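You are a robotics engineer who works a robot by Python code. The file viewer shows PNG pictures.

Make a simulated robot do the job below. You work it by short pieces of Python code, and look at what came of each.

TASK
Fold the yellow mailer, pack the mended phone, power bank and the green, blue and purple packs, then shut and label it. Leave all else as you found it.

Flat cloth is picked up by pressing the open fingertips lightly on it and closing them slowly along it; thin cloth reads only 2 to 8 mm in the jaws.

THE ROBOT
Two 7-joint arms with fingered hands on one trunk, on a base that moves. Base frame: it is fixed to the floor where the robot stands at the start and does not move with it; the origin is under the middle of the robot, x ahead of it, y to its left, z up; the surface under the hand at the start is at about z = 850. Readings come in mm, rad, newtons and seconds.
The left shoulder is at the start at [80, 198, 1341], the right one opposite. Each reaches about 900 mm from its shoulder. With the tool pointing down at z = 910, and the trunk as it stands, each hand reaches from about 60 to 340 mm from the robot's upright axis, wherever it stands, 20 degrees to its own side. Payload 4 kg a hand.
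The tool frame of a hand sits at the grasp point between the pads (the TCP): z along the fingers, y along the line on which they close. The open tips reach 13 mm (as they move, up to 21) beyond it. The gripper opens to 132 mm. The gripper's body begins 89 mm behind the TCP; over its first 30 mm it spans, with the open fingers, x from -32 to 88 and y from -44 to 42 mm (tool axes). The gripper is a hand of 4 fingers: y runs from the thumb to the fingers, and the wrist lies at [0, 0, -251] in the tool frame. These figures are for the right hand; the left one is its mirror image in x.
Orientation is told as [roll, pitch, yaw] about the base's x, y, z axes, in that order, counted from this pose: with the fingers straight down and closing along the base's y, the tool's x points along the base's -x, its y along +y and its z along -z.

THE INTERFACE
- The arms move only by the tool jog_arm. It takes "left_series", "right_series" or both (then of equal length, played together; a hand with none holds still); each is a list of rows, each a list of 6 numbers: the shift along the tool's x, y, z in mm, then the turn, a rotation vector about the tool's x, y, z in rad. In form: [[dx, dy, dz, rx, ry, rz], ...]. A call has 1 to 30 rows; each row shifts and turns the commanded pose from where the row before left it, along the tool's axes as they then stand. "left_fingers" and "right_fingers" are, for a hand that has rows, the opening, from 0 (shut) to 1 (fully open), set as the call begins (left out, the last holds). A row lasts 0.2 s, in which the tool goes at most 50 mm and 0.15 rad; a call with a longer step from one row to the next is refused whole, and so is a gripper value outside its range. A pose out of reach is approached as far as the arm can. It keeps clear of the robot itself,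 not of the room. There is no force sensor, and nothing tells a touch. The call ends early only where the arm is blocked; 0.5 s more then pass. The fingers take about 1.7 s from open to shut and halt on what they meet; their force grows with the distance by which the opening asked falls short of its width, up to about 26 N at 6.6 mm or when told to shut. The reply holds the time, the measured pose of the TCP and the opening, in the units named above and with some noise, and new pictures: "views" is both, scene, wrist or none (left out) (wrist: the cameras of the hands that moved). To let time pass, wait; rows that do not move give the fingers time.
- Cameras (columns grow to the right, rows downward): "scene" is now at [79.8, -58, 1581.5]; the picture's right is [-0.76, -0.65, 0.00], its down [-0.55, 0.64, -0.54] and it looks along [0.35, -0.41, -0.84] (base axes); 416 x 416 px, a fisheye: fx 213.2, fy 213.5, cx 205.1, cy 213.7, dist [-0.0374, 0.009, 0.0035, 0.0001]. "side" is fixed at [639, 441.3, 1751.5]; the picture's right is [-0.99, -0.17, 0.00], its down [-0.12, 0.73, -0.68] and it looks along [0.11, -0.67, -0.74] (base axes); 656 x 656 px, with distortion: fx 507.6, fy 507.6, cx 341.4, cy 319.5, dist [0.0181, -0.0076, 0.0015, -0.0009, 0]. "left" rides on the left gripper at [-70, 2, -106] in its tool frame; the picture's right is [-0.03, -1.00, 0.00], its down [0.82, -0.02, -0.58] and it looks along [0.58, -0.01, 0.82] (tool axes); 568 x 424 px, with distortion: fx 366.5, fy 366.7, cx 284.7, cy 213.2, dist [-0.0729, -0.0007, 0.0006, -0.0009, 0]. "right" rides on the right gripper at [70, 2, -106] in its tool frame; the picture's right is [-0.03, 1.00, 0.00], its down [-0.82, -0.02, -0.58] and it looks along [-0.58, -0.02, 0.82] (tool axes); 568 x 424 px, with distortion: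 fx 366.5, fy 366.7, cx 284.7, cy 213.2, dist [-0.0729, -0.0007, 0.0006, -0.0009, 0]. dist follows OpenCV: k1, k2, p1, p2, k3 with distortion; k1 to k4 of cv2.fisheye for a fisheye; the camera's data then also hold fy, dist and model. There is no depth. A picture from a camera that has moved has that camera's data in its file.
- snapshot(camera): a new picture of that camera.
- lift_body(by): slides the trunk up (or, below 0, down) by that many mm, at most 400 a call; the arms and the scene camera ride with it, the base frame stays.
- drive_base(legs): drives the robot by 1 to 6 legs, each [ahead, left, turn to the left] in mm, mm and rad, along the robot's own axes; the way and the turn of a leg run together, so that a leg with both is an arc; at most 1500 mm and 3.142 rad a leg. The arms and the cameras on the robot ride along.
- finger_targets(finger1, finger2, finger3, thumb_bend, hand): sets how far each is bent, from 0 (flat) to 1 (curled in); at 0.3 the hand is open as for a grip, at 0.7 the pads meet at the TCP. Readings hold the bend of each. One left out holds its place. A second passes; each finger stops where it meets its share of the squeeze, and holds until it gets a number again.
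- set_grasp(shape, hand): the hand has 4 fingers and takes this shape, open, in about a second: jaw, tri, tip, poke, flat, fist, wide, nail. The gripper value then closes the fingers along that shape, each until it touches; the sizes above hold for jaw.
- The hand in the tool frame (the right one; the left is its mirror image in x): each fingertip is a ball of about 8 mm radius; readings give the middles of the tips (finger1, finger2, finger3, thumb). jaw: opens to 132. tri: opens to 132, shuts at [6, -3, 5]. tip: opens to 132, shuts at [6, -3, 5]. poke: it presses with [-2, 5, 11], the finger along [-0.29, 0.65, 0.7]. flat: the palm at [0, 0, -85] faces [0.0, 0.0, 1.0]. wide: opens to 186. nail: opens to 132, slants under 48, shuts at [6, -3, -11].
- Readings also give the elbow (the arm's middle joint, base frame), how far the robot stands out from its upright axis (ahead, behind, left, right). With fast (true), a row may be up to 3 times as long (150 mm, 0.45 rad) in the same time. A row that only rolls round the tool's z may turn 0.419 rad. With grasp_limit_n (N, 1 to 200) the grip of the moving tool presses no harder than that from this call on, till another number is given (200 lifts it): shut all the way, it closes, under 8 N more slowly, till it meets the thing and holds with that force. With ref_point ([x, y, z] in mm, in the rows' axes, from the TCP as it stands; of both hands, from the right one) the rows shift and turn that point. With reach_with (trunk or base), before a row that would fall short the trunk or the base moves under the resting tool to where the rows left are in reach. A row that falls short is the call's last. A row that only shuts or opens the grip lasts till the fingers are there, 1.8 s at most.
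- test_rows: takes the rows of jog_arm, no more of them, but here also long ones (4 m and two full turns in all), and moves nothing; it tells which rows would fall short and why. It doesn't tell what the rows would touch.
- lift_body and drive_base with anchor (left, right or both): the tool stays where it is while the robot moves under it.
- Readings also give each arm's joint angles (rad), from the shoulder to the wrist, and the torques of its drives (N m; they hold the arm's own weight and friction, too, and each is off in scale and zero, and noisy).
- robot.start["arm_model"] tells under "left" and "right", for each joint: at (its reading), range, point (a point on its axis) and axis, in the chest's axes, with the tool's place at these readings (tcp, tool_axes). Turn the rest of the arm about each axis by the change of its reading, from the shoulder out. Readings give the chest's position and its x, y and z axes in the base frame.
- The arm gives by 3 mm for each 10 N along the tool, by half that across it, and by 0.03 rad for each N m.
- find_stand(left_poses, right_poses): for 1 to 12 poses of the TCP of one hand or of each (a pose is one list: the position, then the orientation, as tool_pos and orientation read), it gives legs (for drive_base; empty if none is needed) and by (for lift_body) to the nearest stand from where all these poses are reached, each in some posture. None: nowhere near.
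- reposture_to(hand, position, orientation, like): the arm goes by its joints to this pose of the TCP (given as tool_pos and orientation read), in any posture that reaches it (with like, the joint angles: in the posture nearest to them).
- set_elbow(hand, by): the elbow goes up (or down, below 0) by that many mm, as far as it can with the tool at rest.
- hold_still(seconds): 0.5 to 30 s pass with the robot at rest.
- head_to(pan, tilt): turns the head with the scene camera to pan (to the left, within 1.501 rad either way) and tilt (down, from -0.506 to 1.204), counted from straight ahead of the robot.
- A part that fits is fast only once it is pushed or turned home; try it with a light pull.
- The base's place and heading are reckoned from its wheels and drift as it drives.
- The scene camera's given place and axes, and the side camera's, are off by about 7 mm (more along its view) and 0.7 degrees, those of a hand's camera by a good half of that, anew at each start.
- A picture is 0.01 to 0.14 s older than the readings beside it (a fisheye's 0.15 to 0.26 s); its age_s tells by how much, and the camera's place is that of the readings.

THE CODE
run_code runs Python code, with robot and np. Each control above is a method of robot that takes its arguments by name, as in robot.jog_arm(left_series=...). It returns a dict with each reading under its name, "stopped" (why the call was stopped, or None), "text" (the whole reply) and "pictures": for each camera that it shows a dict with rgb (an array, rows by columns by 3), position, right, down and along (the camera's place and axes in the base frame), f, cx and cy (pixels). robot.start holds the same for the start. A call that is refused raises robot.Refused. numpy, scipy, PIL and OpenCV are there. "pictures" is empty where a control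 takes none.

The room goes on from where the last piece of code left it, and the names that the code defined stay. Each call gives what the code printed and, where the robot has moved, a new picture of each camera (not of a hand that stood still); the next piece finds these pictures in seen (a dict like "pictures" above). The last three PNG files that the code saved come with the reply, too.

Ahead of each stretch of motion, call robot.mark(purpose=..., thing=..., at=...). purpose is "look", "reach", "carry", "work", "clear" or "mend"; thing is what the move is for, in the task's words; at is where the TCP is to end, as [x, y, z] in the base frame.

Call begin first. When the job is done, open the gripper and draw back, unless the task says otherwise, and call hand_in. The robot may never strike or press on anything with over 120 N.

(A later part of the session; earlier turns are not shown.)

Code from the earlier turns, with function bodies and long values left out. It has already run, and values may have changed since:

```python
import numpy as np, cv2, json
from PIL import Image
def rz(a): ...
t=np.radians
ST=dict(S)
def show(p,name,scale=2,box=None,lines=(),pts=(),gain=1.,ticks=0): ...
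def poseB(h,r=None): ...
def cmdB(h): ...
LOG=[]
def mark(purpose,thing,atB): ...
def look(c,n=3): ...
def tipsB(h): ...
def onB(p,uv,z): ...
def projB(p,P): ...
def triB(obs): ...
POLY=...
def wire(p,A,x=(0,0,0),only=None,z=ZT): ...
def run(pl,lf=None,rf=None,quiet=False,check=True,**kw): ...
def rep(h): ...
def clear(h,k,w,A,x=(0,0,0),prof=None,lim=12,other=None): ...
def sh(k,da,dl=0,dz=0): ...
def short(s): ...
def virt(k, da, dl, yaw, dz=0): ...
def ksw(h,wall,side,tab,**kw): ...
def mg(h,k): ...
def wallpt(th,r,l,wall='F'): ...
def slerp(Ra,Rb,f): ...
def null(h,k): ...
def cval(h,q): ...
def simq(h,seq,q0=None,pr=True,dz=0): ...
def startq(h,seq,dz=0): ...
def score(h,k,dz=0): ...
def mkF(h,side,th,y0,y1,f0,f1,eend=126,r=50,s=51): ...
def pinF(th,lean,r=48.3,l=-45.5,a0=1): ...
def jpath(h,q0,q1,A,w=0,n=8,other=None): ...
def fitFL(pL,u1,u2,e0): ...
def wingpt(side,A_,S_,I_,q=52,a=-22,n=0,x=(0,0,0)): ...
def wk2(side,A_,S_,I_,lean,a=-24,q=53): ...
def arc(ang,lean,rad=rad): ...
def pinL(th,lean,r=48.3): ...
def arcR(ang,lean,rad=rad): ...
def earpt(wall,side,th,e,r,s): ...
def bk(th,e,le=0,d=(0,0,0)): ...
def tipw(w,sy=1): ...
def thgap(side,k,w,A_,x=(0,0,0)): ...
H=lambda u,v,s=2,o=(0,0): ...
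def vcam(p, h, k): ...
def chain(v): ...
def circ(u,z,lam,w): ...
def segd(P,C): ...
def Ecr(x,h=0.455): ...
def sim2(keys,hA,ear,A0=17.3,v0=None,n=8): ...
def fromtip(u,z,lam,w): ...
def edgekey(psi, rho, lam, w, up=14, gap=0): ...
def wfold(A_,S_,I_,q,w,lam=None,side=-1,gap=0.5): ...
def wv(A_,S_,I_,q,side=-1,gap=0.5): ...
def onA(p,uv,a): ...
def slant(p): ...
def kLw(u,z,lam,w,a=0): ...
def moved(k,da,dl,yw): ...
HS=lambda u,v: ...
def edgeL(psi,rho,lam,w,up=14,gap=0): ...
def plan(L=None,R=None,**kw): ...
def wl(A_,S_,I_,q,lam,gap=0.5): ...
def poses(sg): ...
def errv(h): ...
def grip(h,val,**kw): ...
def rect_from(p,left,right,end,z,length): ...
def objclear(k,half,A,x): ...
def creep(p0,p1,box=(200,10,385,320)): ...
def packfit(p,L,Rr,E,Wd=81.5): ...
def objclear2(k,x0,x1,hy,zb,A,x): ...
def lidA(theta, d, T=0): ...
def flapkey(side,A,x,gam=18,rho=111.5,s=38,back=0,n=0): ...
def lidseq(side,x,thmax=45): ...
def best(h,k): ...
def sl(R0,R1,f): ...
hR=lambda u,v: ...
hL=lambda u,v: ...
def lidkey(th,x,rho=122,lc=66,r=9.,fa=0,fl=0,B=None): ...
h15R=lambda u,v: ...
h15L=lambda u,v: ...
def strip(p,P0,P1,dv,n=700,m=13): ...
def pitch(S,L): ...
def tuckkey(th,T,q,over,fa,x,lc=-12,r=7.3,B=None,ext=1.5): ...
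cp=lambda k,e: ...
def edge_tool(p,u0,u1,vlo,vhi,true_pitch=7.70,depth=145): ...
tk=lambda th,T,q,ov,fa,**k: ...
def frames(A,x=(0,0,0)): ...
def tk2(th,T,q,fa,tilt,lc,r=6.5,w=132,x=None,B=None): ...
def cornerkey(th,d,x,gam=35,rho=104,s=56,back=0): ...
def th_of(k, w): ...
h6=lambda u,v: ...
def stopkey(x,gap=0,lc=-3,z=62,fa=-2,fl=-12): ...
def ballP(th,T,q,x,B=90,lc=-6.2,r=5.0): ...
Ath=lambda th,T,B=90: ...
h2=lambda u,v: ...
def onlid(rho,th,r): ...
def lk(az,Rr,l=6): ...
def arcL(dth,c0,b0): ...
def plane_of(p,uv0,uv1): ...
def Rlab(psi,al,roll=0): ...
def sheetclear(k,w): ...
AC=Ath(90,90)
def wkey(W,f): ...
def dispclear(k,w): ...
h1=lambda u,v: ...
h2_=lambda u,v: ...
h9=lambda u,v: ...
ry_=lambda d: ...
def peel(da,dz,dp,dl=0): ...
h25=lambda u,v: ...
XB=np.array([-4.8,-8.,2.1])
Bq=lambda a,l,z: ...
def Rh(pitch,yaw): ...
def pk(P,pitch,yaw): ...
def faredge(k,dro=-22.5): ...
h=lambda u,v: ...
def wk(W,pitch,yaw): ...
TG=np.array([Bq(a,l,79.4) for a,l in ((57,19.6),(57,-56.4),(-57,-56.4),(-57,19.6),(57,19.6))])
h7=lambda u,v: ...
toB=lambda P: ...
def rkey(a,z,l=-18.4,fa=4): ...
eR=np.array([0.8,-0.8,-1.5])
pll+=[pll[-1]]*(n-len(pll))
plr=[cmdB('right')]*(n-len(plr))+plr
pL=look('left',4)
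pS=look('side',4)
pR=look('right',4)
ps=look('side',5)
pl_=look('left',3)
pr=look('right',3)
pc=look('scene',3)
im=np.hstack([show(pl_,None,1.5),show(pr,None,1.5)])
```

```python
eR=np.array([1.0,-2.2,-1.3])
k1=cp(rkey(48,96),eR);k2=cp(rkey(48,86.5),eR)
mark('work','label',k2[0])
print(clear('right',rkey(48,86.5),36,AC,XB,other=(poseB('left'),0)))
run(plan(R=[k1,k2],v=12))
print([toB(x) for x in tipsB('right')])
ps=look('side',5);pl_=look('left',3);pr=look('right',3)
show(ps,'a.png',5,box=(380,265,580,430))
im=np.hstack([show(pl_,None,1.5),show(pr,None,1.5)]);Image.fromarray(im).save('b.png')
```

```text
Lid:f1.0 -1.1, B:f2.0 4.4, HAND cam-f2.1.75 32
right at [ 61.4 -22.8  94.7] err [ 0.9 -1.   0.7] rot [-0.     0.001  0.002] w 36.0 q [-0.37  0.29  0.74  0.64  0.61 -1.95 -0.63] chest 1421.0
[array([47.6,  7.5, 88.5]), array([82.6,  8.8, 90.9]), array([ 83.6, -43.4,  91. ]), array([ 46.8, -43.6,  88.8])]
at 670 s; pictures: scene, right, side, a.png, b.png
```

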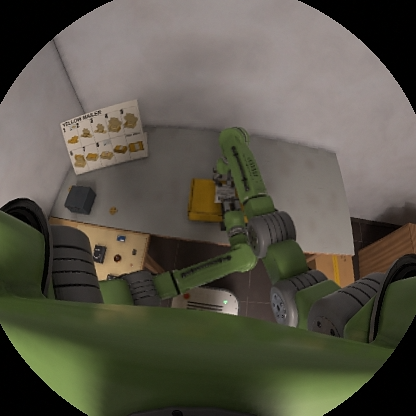

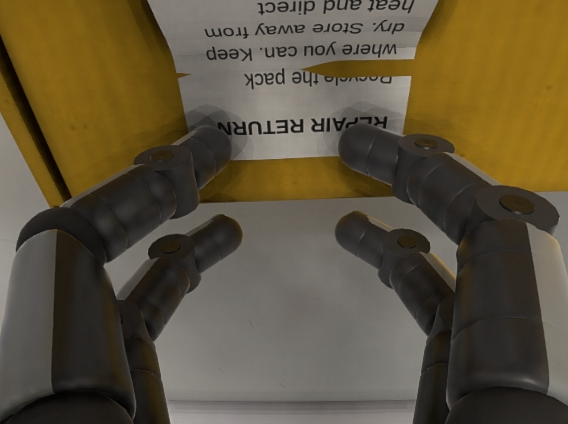

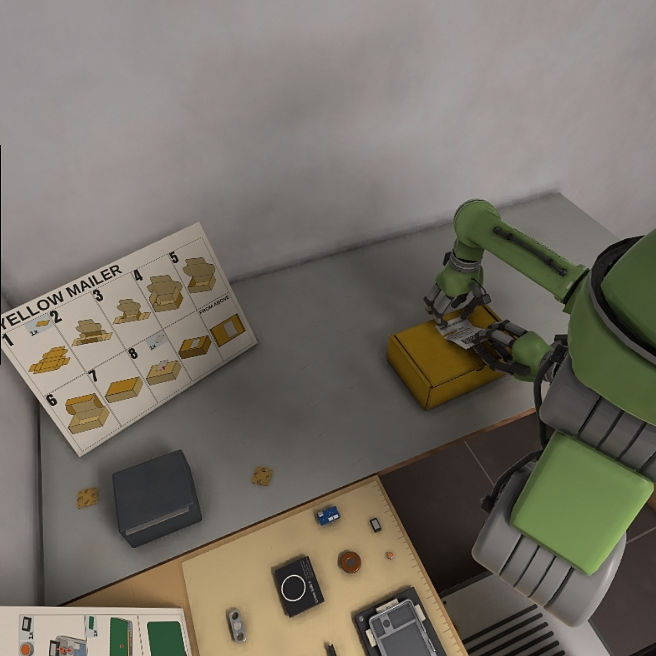

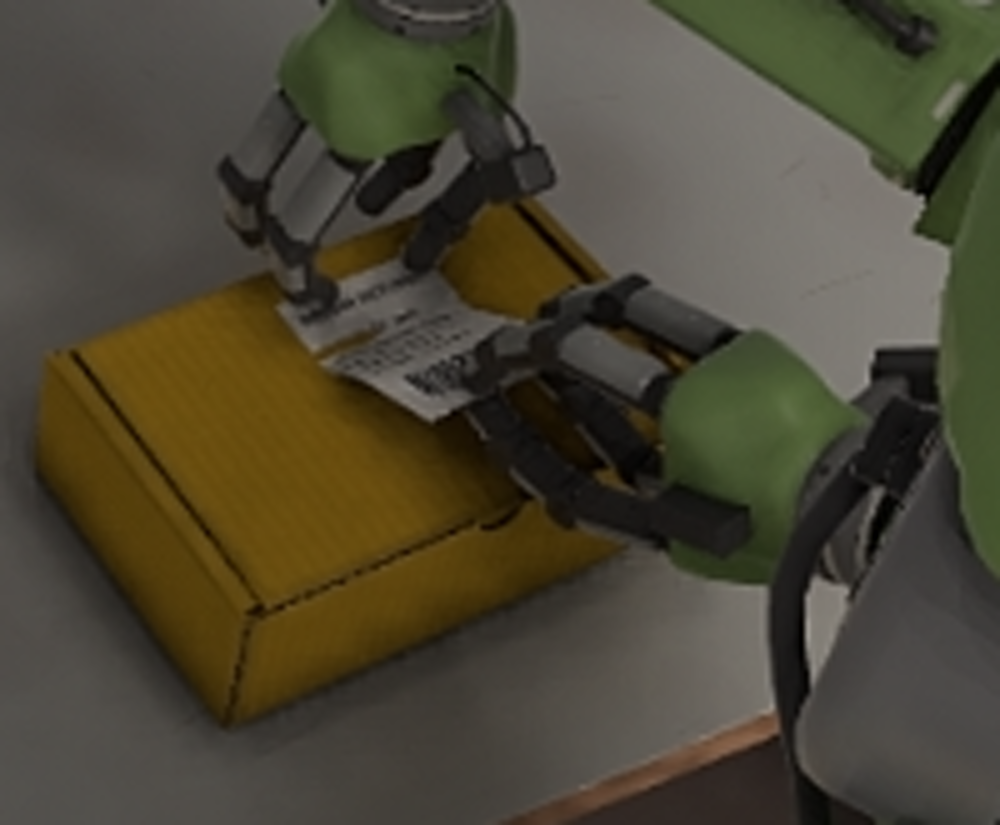

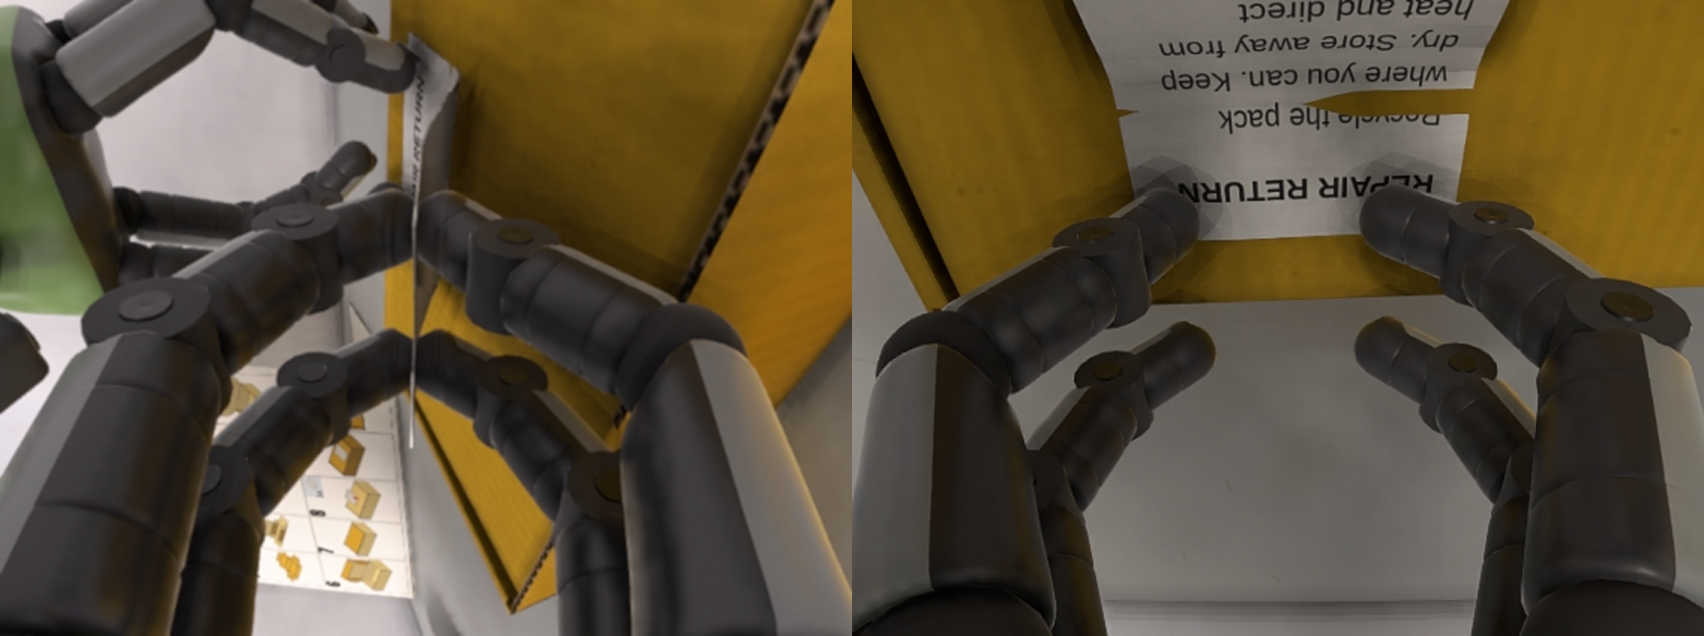

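```python
p,R=cmdB('left')
u=rz(t(XB[2]))@np.array([-1,0,0.])
k1=(p+np.array([0,0,2.]),R);k2=(p+u*18+np.array([0,0,4.]),R);k3=(p+u*50+np.array([0,0,14.]),R)
for k in (k1,k2,k3): print(clear('left',k,12,AC,XB))
mark('clear','label',k3[0])
pl=plan(L=[k1,k2,k3],v=9)
pl['left']=[(p+np.array([0,0,1.]),R),(p+np.array([0,0,2.]),R)]+[x for x in pl['left'] if np.linalg.norm(x[0]-p)>2.2]
print(len(pl['left']))
run(pl,lf=12/132,grasp_limit_n=200)
ps=look('side',5);pl_=look('left',3);pr=look('right',3)
show(ps,'a.png',5,box=(380,265,580,430))
im=np.hstack([show(pl_,None,1.5),show(pr,None,1.5)]);Image.fromarray(im).save('b.png')
```

```text
Lid:th.1.25 7.2, F:th.1.5 8.0, T:th.1.25 8.7
F:th.1 11.4, Lid:th.1 11.4

9
left at [-96.  -37.2 129.1] err [ 1.9 -0.3  0. ] rot [-0.005  0.001 -0.001] w 11.7 q [-1.18 -0.56  0.94  1.12  1.44  1.7  -2.1 ] chest 1420.8
at 673 s; pictures: scene, left, side, a.png, b.png
```

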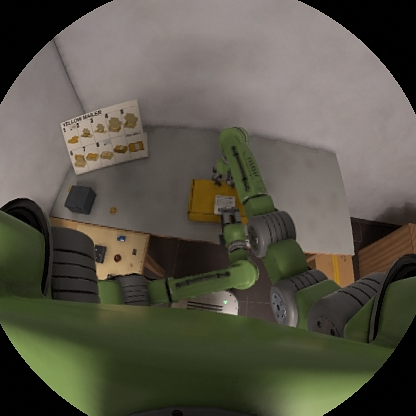

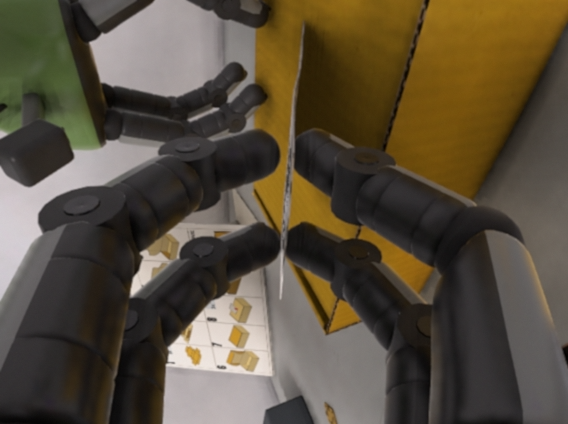

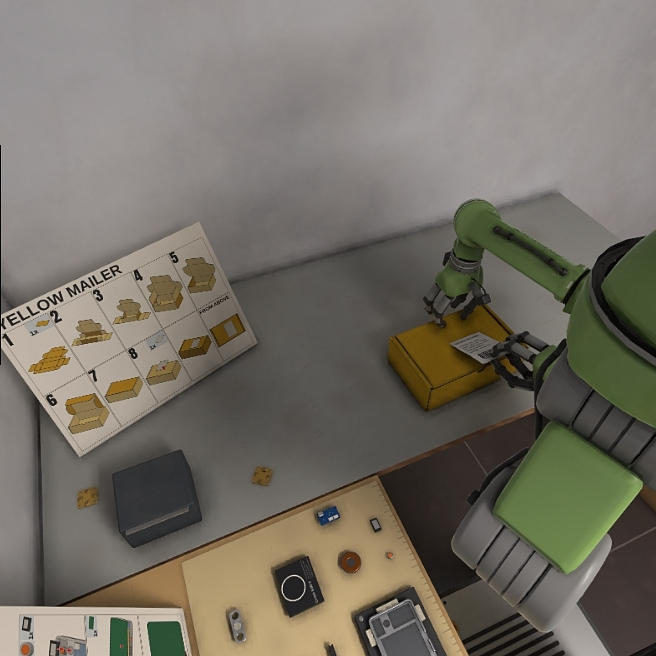

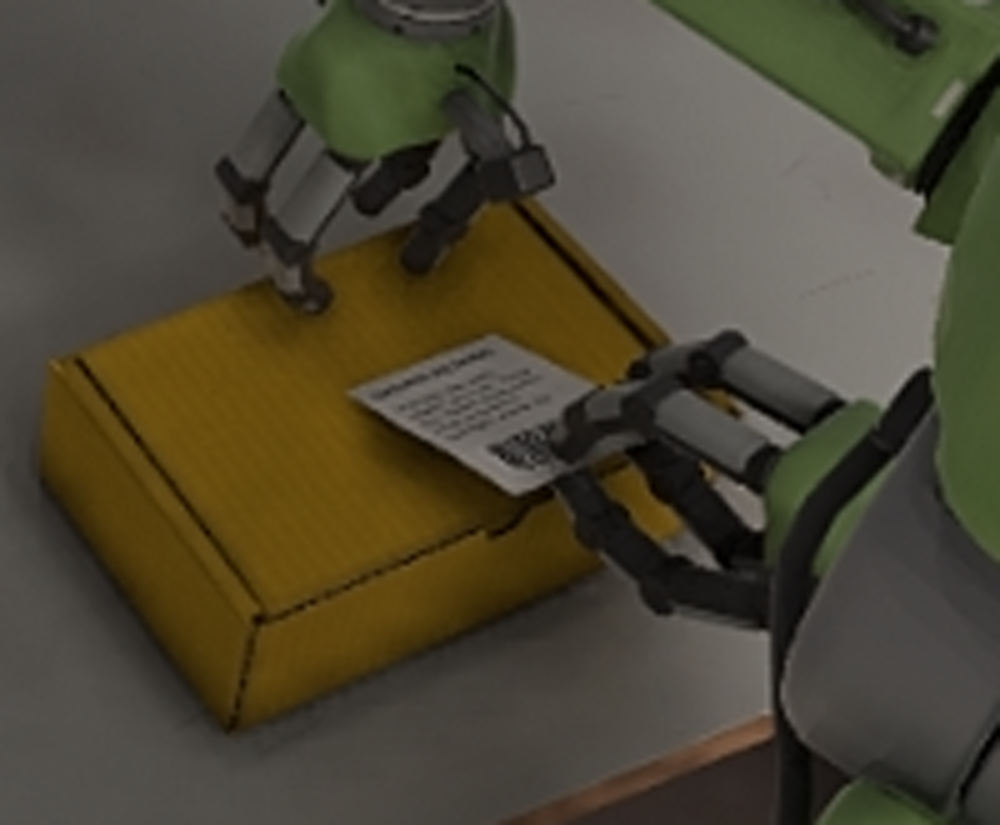

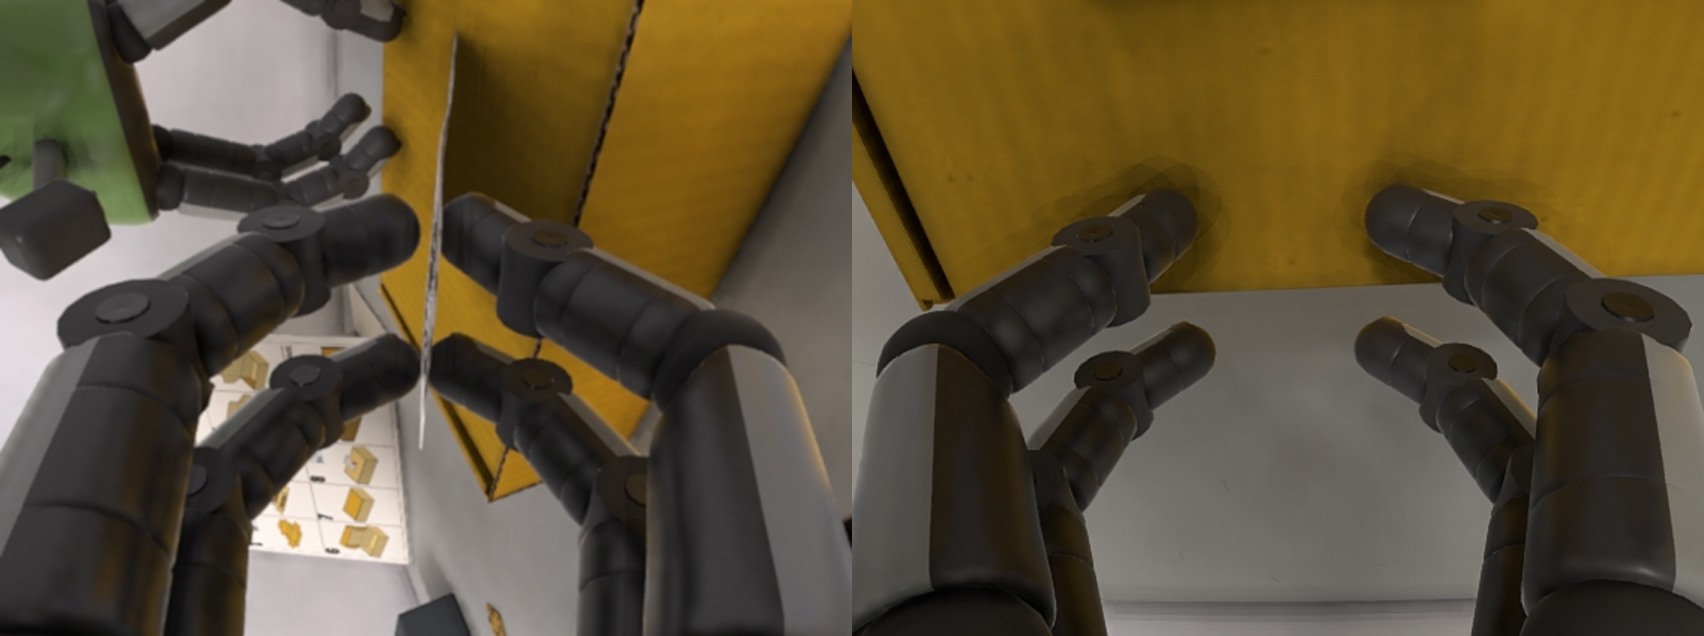

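```python
ps=look('side',8);pl_=look('left',5);pr=look('right',5);pc=look('scene',8)
show(ps,'a.png',10,box=(435,320,535,385),ticks=5,gain=1.5)
show(pl_,'b.png',3,box=(180,0,440,320),ticks=20,gain=1.2)
show(pc,'c.png',10,box=(195,175,255,235),ticks=5,gain=1.3)
print([toB(x) for x in tipsB('left')],[toB(x) for x in tipsB('right')])
rep('left');rep('right')
print(TG)
```

```text
[array([-82.8, -41.6, 133.7]), array([-91. ,  -7.2, 134.4]), array([-96. ,  -7.5, 118.3]), array([-90. , -44.4, 116.4])] [array([49.5, 10.4, 90. ]), array([83.9,  9.4, 92.6]), array([ 84.8, -42.8,  92.5]), array([ 48. , -42.9,  90.3])]
left at [-96.  -37.2 129.1] err [ 1.9 -0.3  0. ] rot [-0.005  0.001 -0.001] w 11.7 q [-1.18 -0.56  0.94  1.12  1.44  1.7  -2.1 ] chest 1420.8
right at [ 62.6 -22.2  96.3] err [ 2.2 -0.4  2.3] rot [ 0.004 -0.     0.001] w 35.9 q [-0.37  0.29  0.73  0.64  0.62 -1.94 -0.64] chest 1420.8
[[ 51.44350175  13.67552791  79.4       ]
 [ 54.22842362 -62.27343001  79.4       ]
 [-59.69501327 -66.45081281  79.4       ]
 [-62.47993514   9.49814512  79.4       ]
 [ 51.44350175  13.67552791  79.4       ]]
at 673 s; pictures: a.png, b.png, c.png
```

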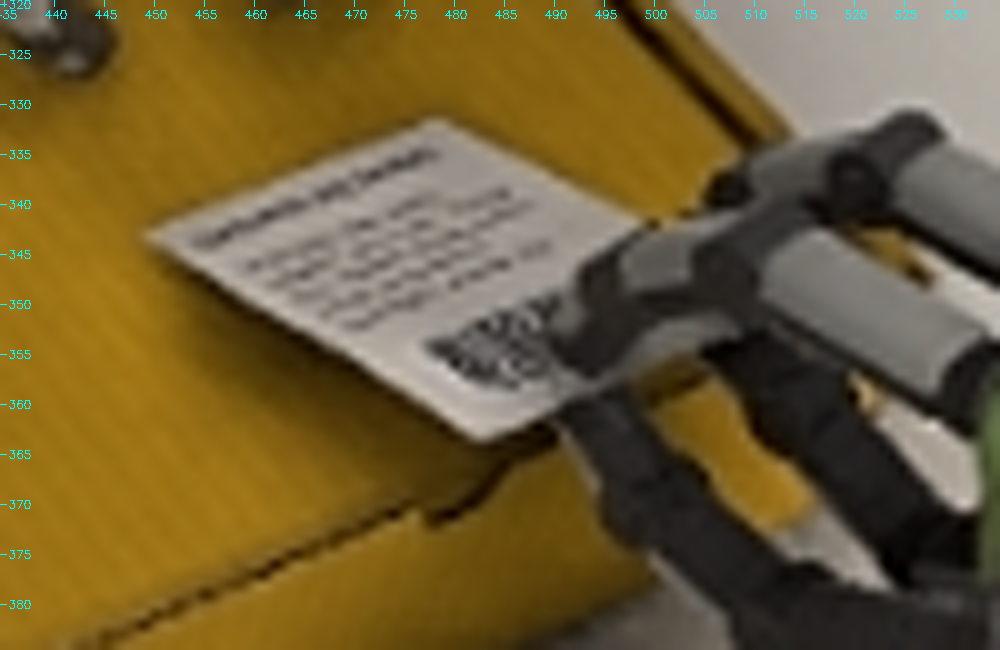

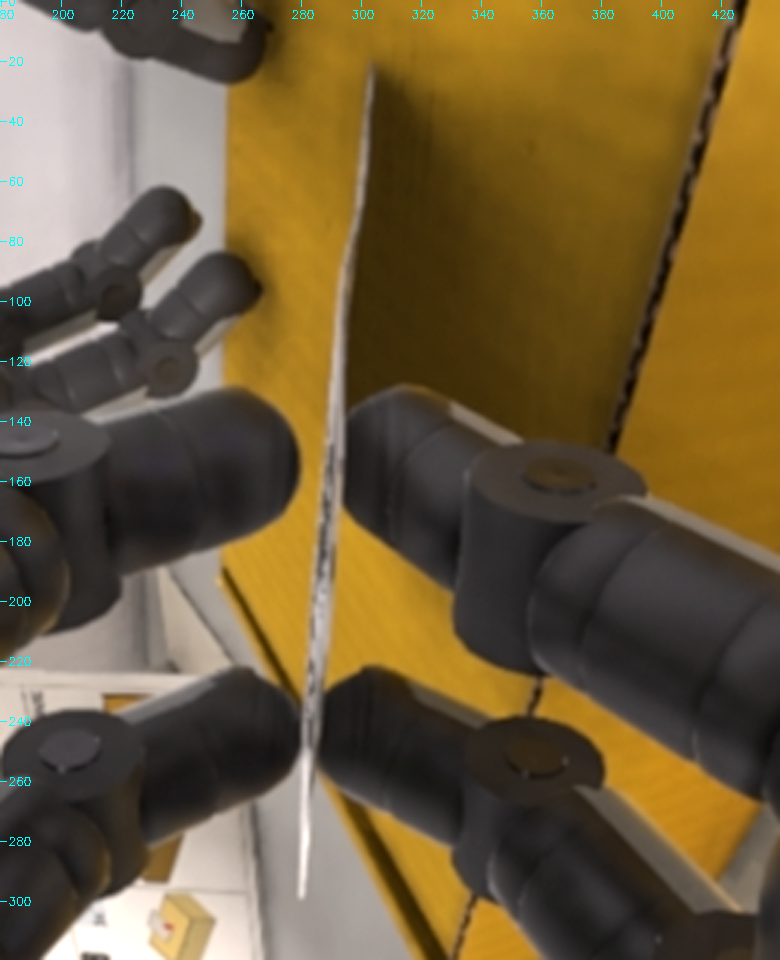

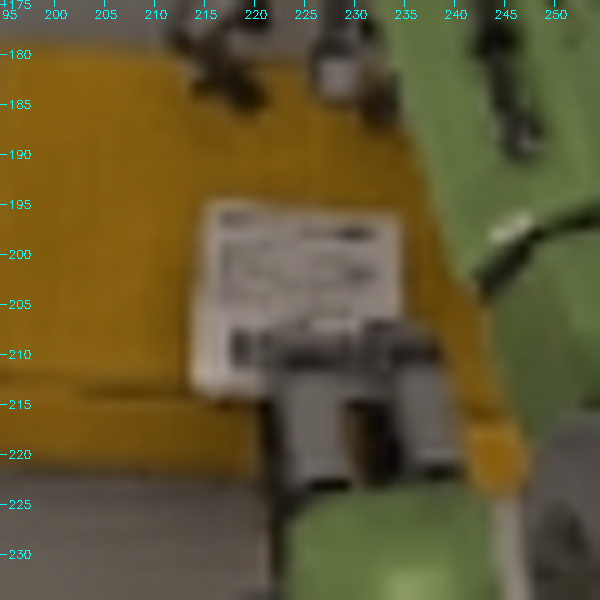

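```python
print([k for k in LOG[-1].keys()])
print(LOG[-1]['text'][:1500])
def gaps(r,h):
    f=r[h+'_fingertips'];f=np.array(list(f.values()) if isinstance(f,dict) else f,float)
    return round(np.linalg.norm(f[0]-f[3])-16,1),round(np.linalg.norm(f[1]-f[2])-16,1)
last=None
for r in LOG[-60:]:
    try:
        x=(r['left_gripper_width'],gaps(r,'left'),r['right_gripper_width'],gaps(r,'right'))
        print(r['time'],x)
    except Exception as e: print('e',e);break
print(triB([(ps,(477.8,331.3)),(pl_,(303,21))]),triB([(ps,(477.8,331.3)),(pc,(234.7,196.2))]),triB([(ps,(448.8,343.2)),(pc,(215,194.5))]))
print(triB([(ps,(482.5,363.8)),(pl_,(280,299))]))
print(onB(pl_,(303,21),79.6),onB(ps,(477.8,331.3),79.6),onB(ps,(448.8,343.2),79.6))
```

```text
['stopped', 'text', 'time', 'left_tool_pos', 'left_orientation', 'left_gripper_width', 'left_shape', 'left_bend', 'left_fingertips', 'left_joint angles', 'left_joint torques', 'left_elbow', 'right_tool_pos', 'right_orientation', 'right_gripper_width', 'right_shape', 'right_bend', 'right_fingertips', 'right_joint angles', 'right_joint torques', 'right_elbow', "left joints allow a turn about the tool's z of", 'trunk travel left (down, up)', 'robot x, y, heading', 'stands out', 'chest position', 'chest axes', 'head pan, tilt']
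time: 673.0
left_tool_pos: [430.8, -231.5, 979.1]
left_orientation: [1.169, 0.02, -2.358]
left_gripper_width: 11.7
left_shape: jaw
left_bend: [0.71, 0.71, 0.69, 0.66]
left_fingertips: [[-17.1, 7.0, 3.8], [18.2, 6.3, 2.3], [18.5, -10.4, 4.0], [-18.9, -11.9, 3.6]]
left_joint angles: [-1.176, -0.557, 0.935, 1.119, 1.445, 1.702, -2.096]
left_joint torques: [-0.85, 4.06, 11.3, 6.43, -0.79, -0.26, -0.07]
left_elbow: [443.8, 173.7, 1136.1]
right_tool_pos: [527.7, -357.9, 946.3]
right_orientation: [0.004, -0.07, -0.974]
right_gripper_width: 35.9
right_shape: jaw
right_bend: [0.59, 0.59, 0.59, 0.59]
right_fingertips: [[17.7, 27.0, 5.2], [-16.8, 26.0, 5.0], [-17.6, -26.2, 4.9], [19.2, -26.3, 4.6]]
right_joint angles: [-0.367, 0.293, 0.733, 0.637, 0.616, -1.943, -0.635]
right_joint torques: [0.81, 13.37, 9.93, 3.48, -0.22, -0.27, -0.02]
right_elbow: [273.2, -153.4, 1204.0]
left joints allow a turn about the tool's z of: [1.047, -5.236]
trunk travel left (down, up): [-831.0, 9.0]
robot x, y, heading: [239.2, 150.3, -1.037]
stands out: [624.0, 275.0, 363.0, 285.0]
chest position: [239.7, 145.6, 1420.8]
chest axes: [[0.5096, -0.8604, -0.0011], [0.8604, 0.5096, -0.0002], [0.0008, -0.0009, 1.0]]
head pan, tilt: [0.148, 1.148]
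513.8 (40.5, (np.float64(40.4), np.float64(40.4)), 48.3, (np.float64(47.6), np.float64(45.3)))
514.8 (40.5, (np.float64(40.4), np.float64(40.4)), 54.0, (np.float64(52.7), np.float64(53.0)))
516.3 (40.5, (np.float64(40.4), np.float64(40.4)), 55.8, (np.float64(55.5), np.float64(57.0)))
520.9 (40.5, (np.float64(40.4), np.float64(40.4)), 92.1, (np.float64(93.6), np.float64(93.1)))
522.5 (40.5, (np.float64(40.4), np.float64(40.4)), 90.3, (np.float64(90.9), np.float64(90.4)))
523.8 (40.5, (np.float64(40.4), np.float64(40.4)), 77.0, (np.float64(78.2), np.float64(75.9)))
526.7 (40.5, (np.float64(40.4), np.float64(40.4)), 59.5, (np.float64(57.4), np.float64(64.3)))
536.4 (40.5, (np.float64(40.4), np.float64(40.4)), 59.5, (np.float64(56.1), np.float64(64.3)))
538.0 (40.5, (np.float64(40.4), np.float64(40.4)), 59.5, (np.float64(56.1), np.float64(64.3)))
539.2 (40.5, (np.float64(40.4), np.float64(40.4)), 92.4, (np.float64(95.6), np.float64(95.1)))
541.2 (40.5, (np.float64(40.4), np.float64(40.4)), 92.4, (np.float64(96.7), np.float64(95.1)))
542.3 (40.5, (np.float64(40.4), np.float64(40.4)), 79.9, (np.float64(80.2), np.float64(79.1)))
544.8 (40.5, (np.float64(40.4), np.float64(40.4)), 75.8, (np.float64(76.3), np.float64(74.4)))
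549.1 (40.5, (np.float64(40.4), np.float64(40.4)), 75.7, (np.float64(76.3), np.float64(74.4)))
550.6 (40.5, (np.float64(40.4), np.float64(40.4)), 75.6, (np.float64(76.3), np.float64(74.4)))
552.4 (40.5, (np.float64(40.4), np.float64(40.4)), 90.8, (np.float64(92.4), np.float64(89.9)))
554.1 (40.5, (np.float64(40.4), np.float64(40.4)), 89.2, (np.float64(89.5), np.float64(89.9)))
557.6 (40.5, (np.float64(40.4), np.float64(40.4)), 89.2, (np.float64(89.5), np.float64(89.9)))
558.9 (40.5, (np.float64(40.4), np.float64(40.4)), 87.8, (np.float64(88.5), np.float64(88.2)))
560.0 (40.5, (np.float64(40.4), np.float64(40.4)), 77.8, (np.float64(77.4), np.float64(77.4)))
562.8 (40.5, (np.float64(40.4), np.float64(40.4)), 75.3, (np.float64(75.2), np.float64(74.8)))
566.3 (40.5, (np.float64(40.4), np.float64(40.4)), 75.3, (np.float64(75.2), np.float64(74.8)))
567.8 (40.5, (np.float64(40.4), np.float64(40.4)), 91.3, (np.float64(90.7), np.float64(92.8)))
569.2 (40.5, (np.float64(40.4), np.float64(40.4)), 88.1, (np.float64(88.2), np.float64(88.4)))
579.5 (40.5, (np.float64(40.4), np.float64(40.4)), 39.3, (np.float64(39.7), np.float64(39.8)))
581.3 (21.1, (np.float64(21.5), np.float64(21.6)), 21.5, (np.float64(22.4), np.float64(20.1)))
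587.2 (0.4, (np.float64(-2.4), np.float64(-2.8)), 0.0, (np.float64(-1.6), np.float64(-2.9)))
590.3 (0.4, (np.float64(-2.4), np.float64(-2.8)), 0.0, (np.float64(-1.6), np.float64(-2.8)))
594.4 (30.0, (np.float64(29.9), np.float64(30.1)), 30.3, (np.float64(29.6), np.float64(29.9)))
599.4 (0.1, (np.float64(-2.8), np.float64(-1.9)), 0.0, (np.float64(-1.0), np.float64(-1.4)))
601.3 (0.1, (np.float64(-1.4), np.float64(-2.5)), 30.1, (np.float64(30.4), np.float64(30.5)))
604.0 (0.1, (np.float64(-1.4), np.float64(-2.7)), 109.1, (np.float64(110.2), np.float64(108.8)))
605.4 (0.1, (np.float64(-1.4), np.float64(-2.7)), 109.2, (np.float64(110.2), np.float64(108.8)))
606.2 (0.1, (np.float64(-1.4), np.float64(-2.7)), 109.6, (np.float64(110.2), np.float64(111.6)))
607.9 (26.3, (np.float64(26.2), np.float64(25.3)), 108.4, (np.float64(108.9), np.float64(109.2)))
612.0 (26.4, (np.float64(26.2), np.float64(25.3)), 110.2, (np.float64(108.9), np.float64(110.9)))
614.6 (26.4, (np.float64(26.2), np.float64(25.3)), 109.2, (np.float64(108.9), np.float64(110.5)))
618.1 (26.4, (np.float64(26.2), np.float64(25.3)), 131.9, (np.float64(132.9), np.float64(132.0)))
619.3 (18.9, (np.float64(17.3), np.float64(17.4)), 131.9, (np.float64(132.9), np.float64(132.0)))
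620.6 (0.0, (np.float64(-5.4), np.float64(-2.8)), 131.9, (np.float64(132.9), np.float64(132.0)))
623.9 (0.0, (np.float64(-5.6), np.float64(-2.6)), 131.9, (np.float64(132.9), np.float64(133.3)))
625.4 (0.0, (np.float64(-5.6), np.float64(-2.2)), 131.8, (np.float64(132.9), np.float64(129.9)))
627.5 (22.2, (np.float64(21.8), np.float64(21.5)), 131.0, (np.float64(132.9), np.float64(129.9)))
633.2 (22.9, (np.float64(21.8), np.float64(21.5)), 131.9, (np.float64(132.9), np.float64(130.9)))
635.7 (23.0, (np.float64(23.1), np.float64(21.5)), 131.9, (np.float64(132.9), np.float64(132.1)))
637.8 (23.6, (np.float64(21.6), np.float64(21.5)), 131.8, (np.float64(132.9), np.float64(127.3)))
640.9 (22.1, (np.float64(21.7), np.float64(21.5)), 131.8, (np.float64(132.9), np.float64(130.5)))
642.4 (19.8, (np.float64(22.0), np.float64(21.5)), 131.8, (np.float64(132.9), np.float64(131.3)))
644.7 (23.2, (np.float64(23.5), np.float64(20.0)), 131.1, (np.float64(132.9), np.float64(130.3)))
646.1 (21.4, (np.float64(22.1), np.float64(20.4)), 131.1, (np.float64(132.9), np.float64(130.3)))
651.3 (27.0, (np.float64(26.4), np.float64(25.2)), 29.7, (np.float64(29.8), np.float64(30.1)))
652.6 (27.0, (np.float64(26.4), np.float64(25.2)), 29.7, (np.float64(29.8), np.float64(30.1)))
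654.8 (18.3, (np.float64(18.3), np.float64(17.2)), 29.7, (np.float64(29.8), np.float64(30.1)))
656.1 (0.1, (np.float64(-2.9), np.float64(-4.2)), 29.7, (np.float64(29.8), np.float64(30.1)))
657.7 (0.1, (np.float64(-4.8), np.float64(-4.7)), 29.7, (np.float64(29.8), np.float64(30.1)))
660.6 (0.1, (np.float64(-4.8), np.float64(-4.7)), 29.7, (np.float64(29.8), np.float64(30.1)))
666.4 (0.1, (np.float64(-4.8), np.float64(-4.7)), 29.7, (np.float64(29.8), np.float64(30.1)))
668.8 (0.1, (np.float64(-4.8), np.float64(-4.7)), 35.6, (np.float64(36.7), np.float64(36.2)))
669.9 (0.1, (np.float64(-4.8), np.float64(-4.7)), 36.0, (np.float64(35.1), np.float64(36.2)))
673.0 (11.7, (np.float64(3.0), np.float64(0.8)), 35.9, (np.float64(37.3), np.float64(36.2)))
(array([  0.9, -60.4,  77.9]), [array([-0. ,  0.1]), array([-0.5, -0.4])]) (array([-10.2, -55.9,  83.2]), [array([1.7, 2.7]), array([-0.1, -1.7])]) (array([-16. ,  20.9,  87.5]), [array([1.5, 2.5]), array([-0.1, -1.5])])
(array([-105.1,   12.1,  126.8]), [array([0., 0.]), array([-0.1, -0.1])])
[[ -2.9809348  -61.62558963  79.6       ]] [[  0.13199209 -59.54851763  79.6       ]] [[-3.61919705 15.35554648 79.6       ]]
at 673 s; pictures: none, as the robot has not moved
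```

```python
print(LOG[-2]['left_bend'],LOG[-2]['left_fingertips'],LOG[-3]['left_bend'])
XBn=XB+np.array([-3.5,0,0])
def ov(p,name,sc,box,X,gain=1.4):
    L=wire(p,AC,X,only=['Lid'])
    M=frames(AC,X)
    tg=np.array([rz(t(X[2]))@np.array([a,l,79.4])+np.r_[X[:2],0] for a,l in [(57,19.6),(57,-56.4),(-57,-56.4),(-57,19.6),(57,19.6)]])
    return show(p,name,sc,box=box,lines=[L[0],(projB(p,tg),(0,255,0))],gain=gain,ticks=10 if sc>4 else 40)
ov(ps,'a.png',7,(380,290,540,415),XB)
ov(pr,'b.png',2,None,XB)
ov(pl_,'c.png',2,None,XB)
print(POLY['Lid'], frames(AC,XB)['Lid'])
```

```text
[0.71, 0.71, 0.71, 0.71] [[-17.4, 4.8, 5.5], [18.2, 5.9, 4.6], [17.4, -5.4, 4.7], [-19.6, -6.1, 3.8]] [0.71, 0.71, 0.71, 0.71]
[(153, -109), (303.5, -109), (303.5, 109), (153, 109)] [[-9.99328394e-01 -3.66437087e-02 -2.21895478e-16  2.24545866e+02]
 [-3.66437087e-02  9.99328394e-01 -8.13653782e-18  4.09731148e-01]
 [ 2.22044605e-16  0.00000000e+00 -1.00000000e+00  7.97000000e+01]
 [ 0.00000000e+00  0.00000000e+00  0.00000000e+00  1.00000000e+00]]
at 673 s; pictures: a.png, b.png, c.png
```

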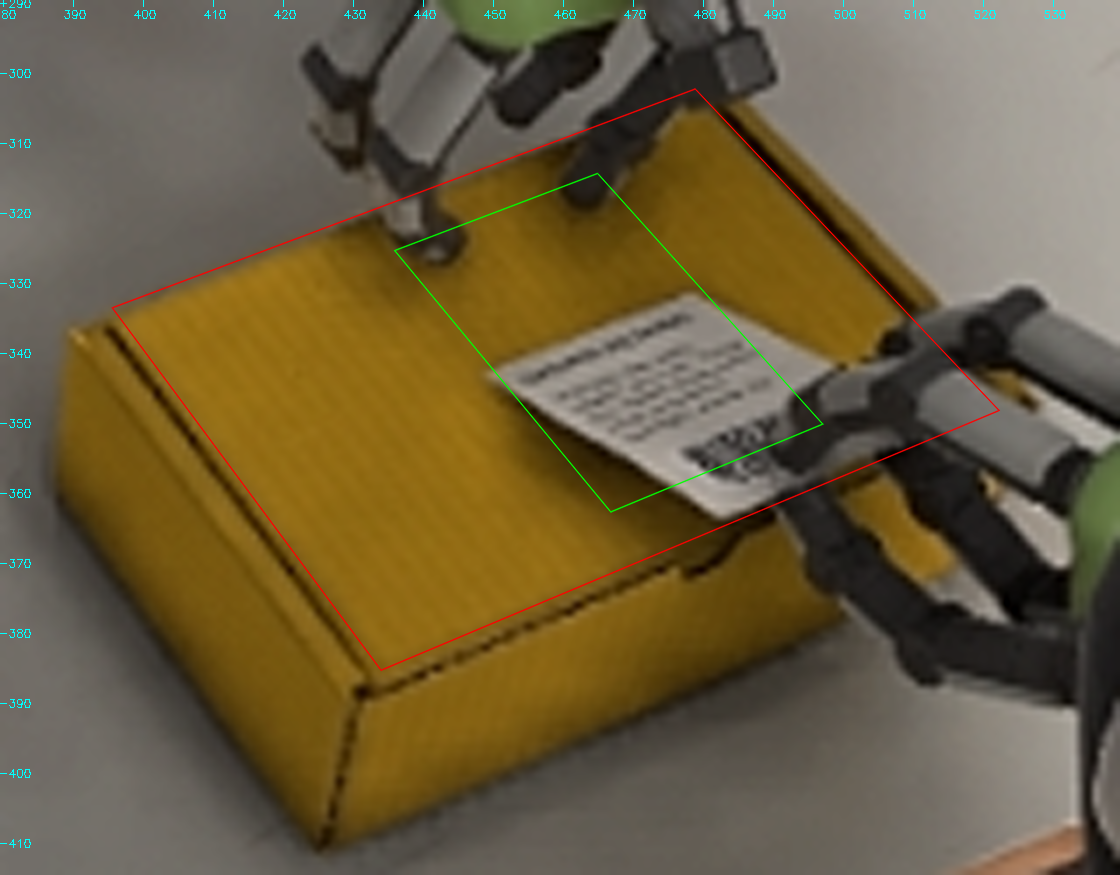

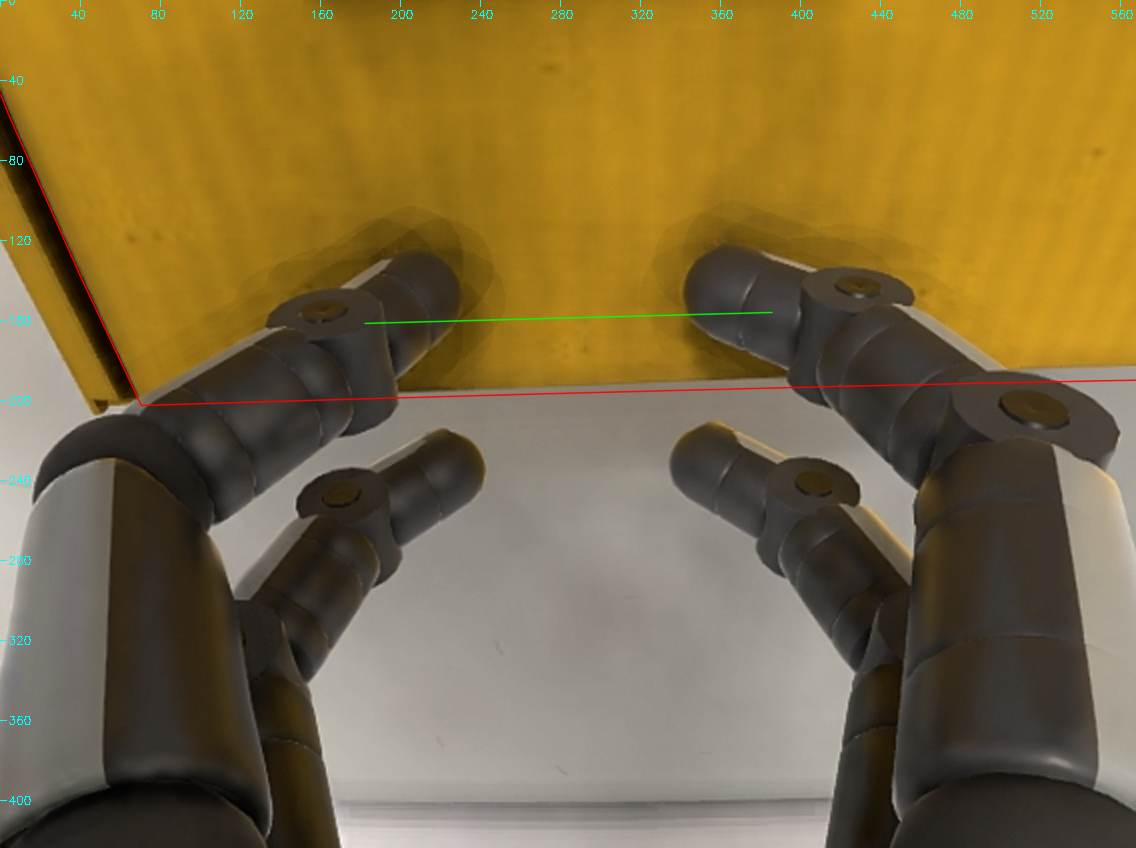

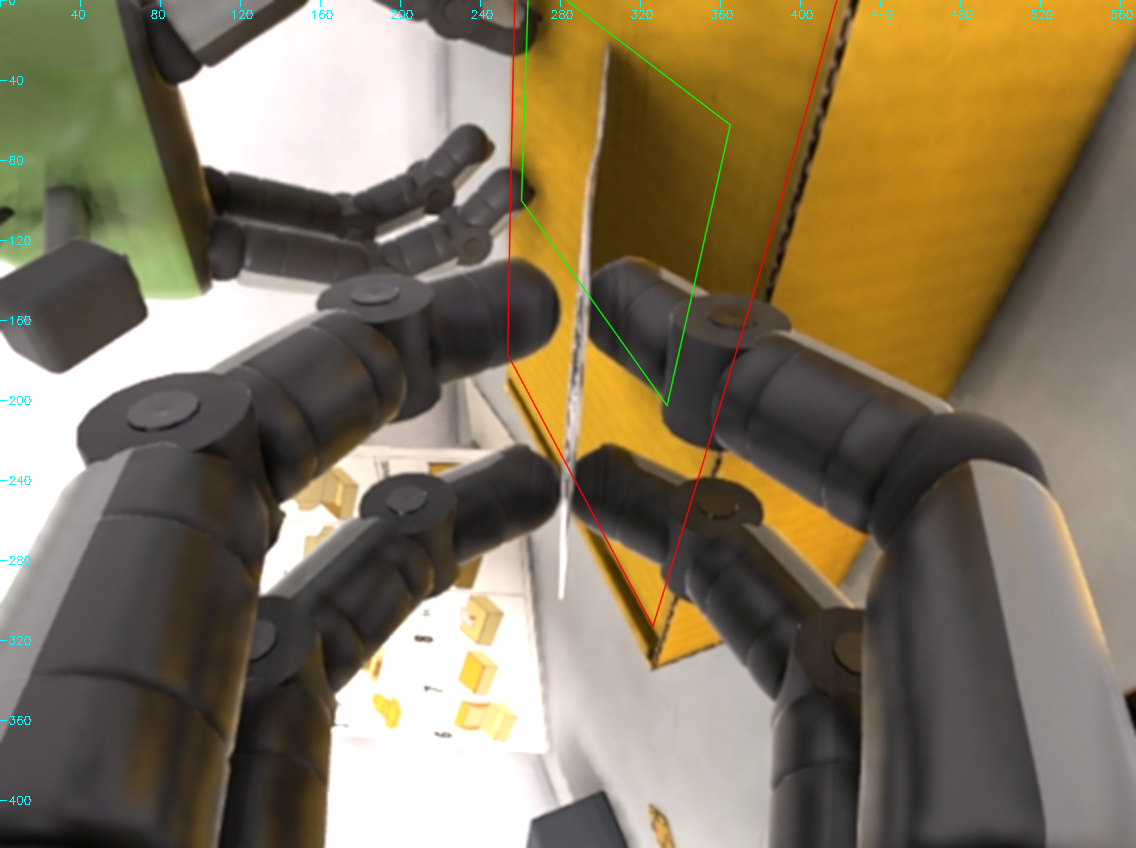

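```python
XB=np.array([-7.0,-8.,3.2])
TG=np.array([Bq(a,l,79.4) for a,l in [(57,19.6),(57,-56.4),(-57,-56.4),(-57,19.6),(57,19.6)]])
p,R=cmdB('left');eL=poseB('left')[0]-p
Rn=rz(t(0.8))@R
kR=cp(rkey(40,114),np.array([1.0,-2.0,-1.0]))
kL1=(p+np.array([12,0,7.]),R);kL2=(np.array([-47.5,-38.0,135.])-eL,Rn)
print(clear('right',rkey(40,114),36,AC,XB,other=((np.array([-47.5,-38.0,135.]),Rn),0)))
print(clear('right',rkey(38,86),36,AC,XB,other=((np.array([-51.5,-38.0,114.5]),Rn),50)))
mark('mend','label',kL2[0])
plr=plan(R=[kR],v=12)
plr['left']=[(p,R)]*len(plr['right'])
while len(plr['left'])<4:
    plr['left'].append((p,R));plr['right'].append(plr['right'][-1])
run(plr,lf=0,grasp_limit_n=8)
print(ST['left_bend'],ST['left_fingertips'])
run(plan(L=[kL1,kL2],v=14))
ps=look('side',5);pl_=look('left',3);pr=look('right',3)
show(ps,'a.png',7,box=(380,280,560,415),lines=[(projB(ps,TG),(0,255,0))],gain=1.4,ticks=10)
show(pr,'b.png',2,lines=[(projB(pr,TG),(0,255,0)),wire(pr,AC,XB,only=['Lid'])[0]],ticks=40)
show(pl_,'c.png',2,lines=[(projB(pl_,TG),(0,255,0))],ticks=40)
```

```text
HAND cam-f2.2 31
Lid:f1.0 -1.6, B:f2.0 2.5, HAND cam-f2.1 15
right at [ 51.7 -23.2 120.2] err [ 1.2 -2.  -1. ] rot [ 0.001 -0.002 -0.006] w 35.4 q [-0.38  0.22  0.85  0.67  0.67 -2.05 -0.58] chest 1422.3
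left at [-95.5 -37.1 128.6] err [ 2.4 -0.3 -0.5] rot [-0.005  0.001 -0.001] w 6.9 q [-1.18 -0.56  0.94  1.12  1.44  1.7  -2.1 ] chest 1422.3
[0.72, 0.72, 0.7, 0.68] [[-18.5, 3.9, 3.2], [17.9, 3.8, 2.8], [17.4, -8.6, 3.9], [-18.7, -8.7, 3.4]]
left at [-48.2 -37.6 133.8] err [ 1.2  0.  -1.2] rot [-0.002  0.003 -0.002] w 5.6 q [-1.04 -0.47  0.92  1.07  1.51  1.56 -2.11] chest 1422.3
at 676 s; pictures: scene, right, left, side, a.png, b.png, c.png
```

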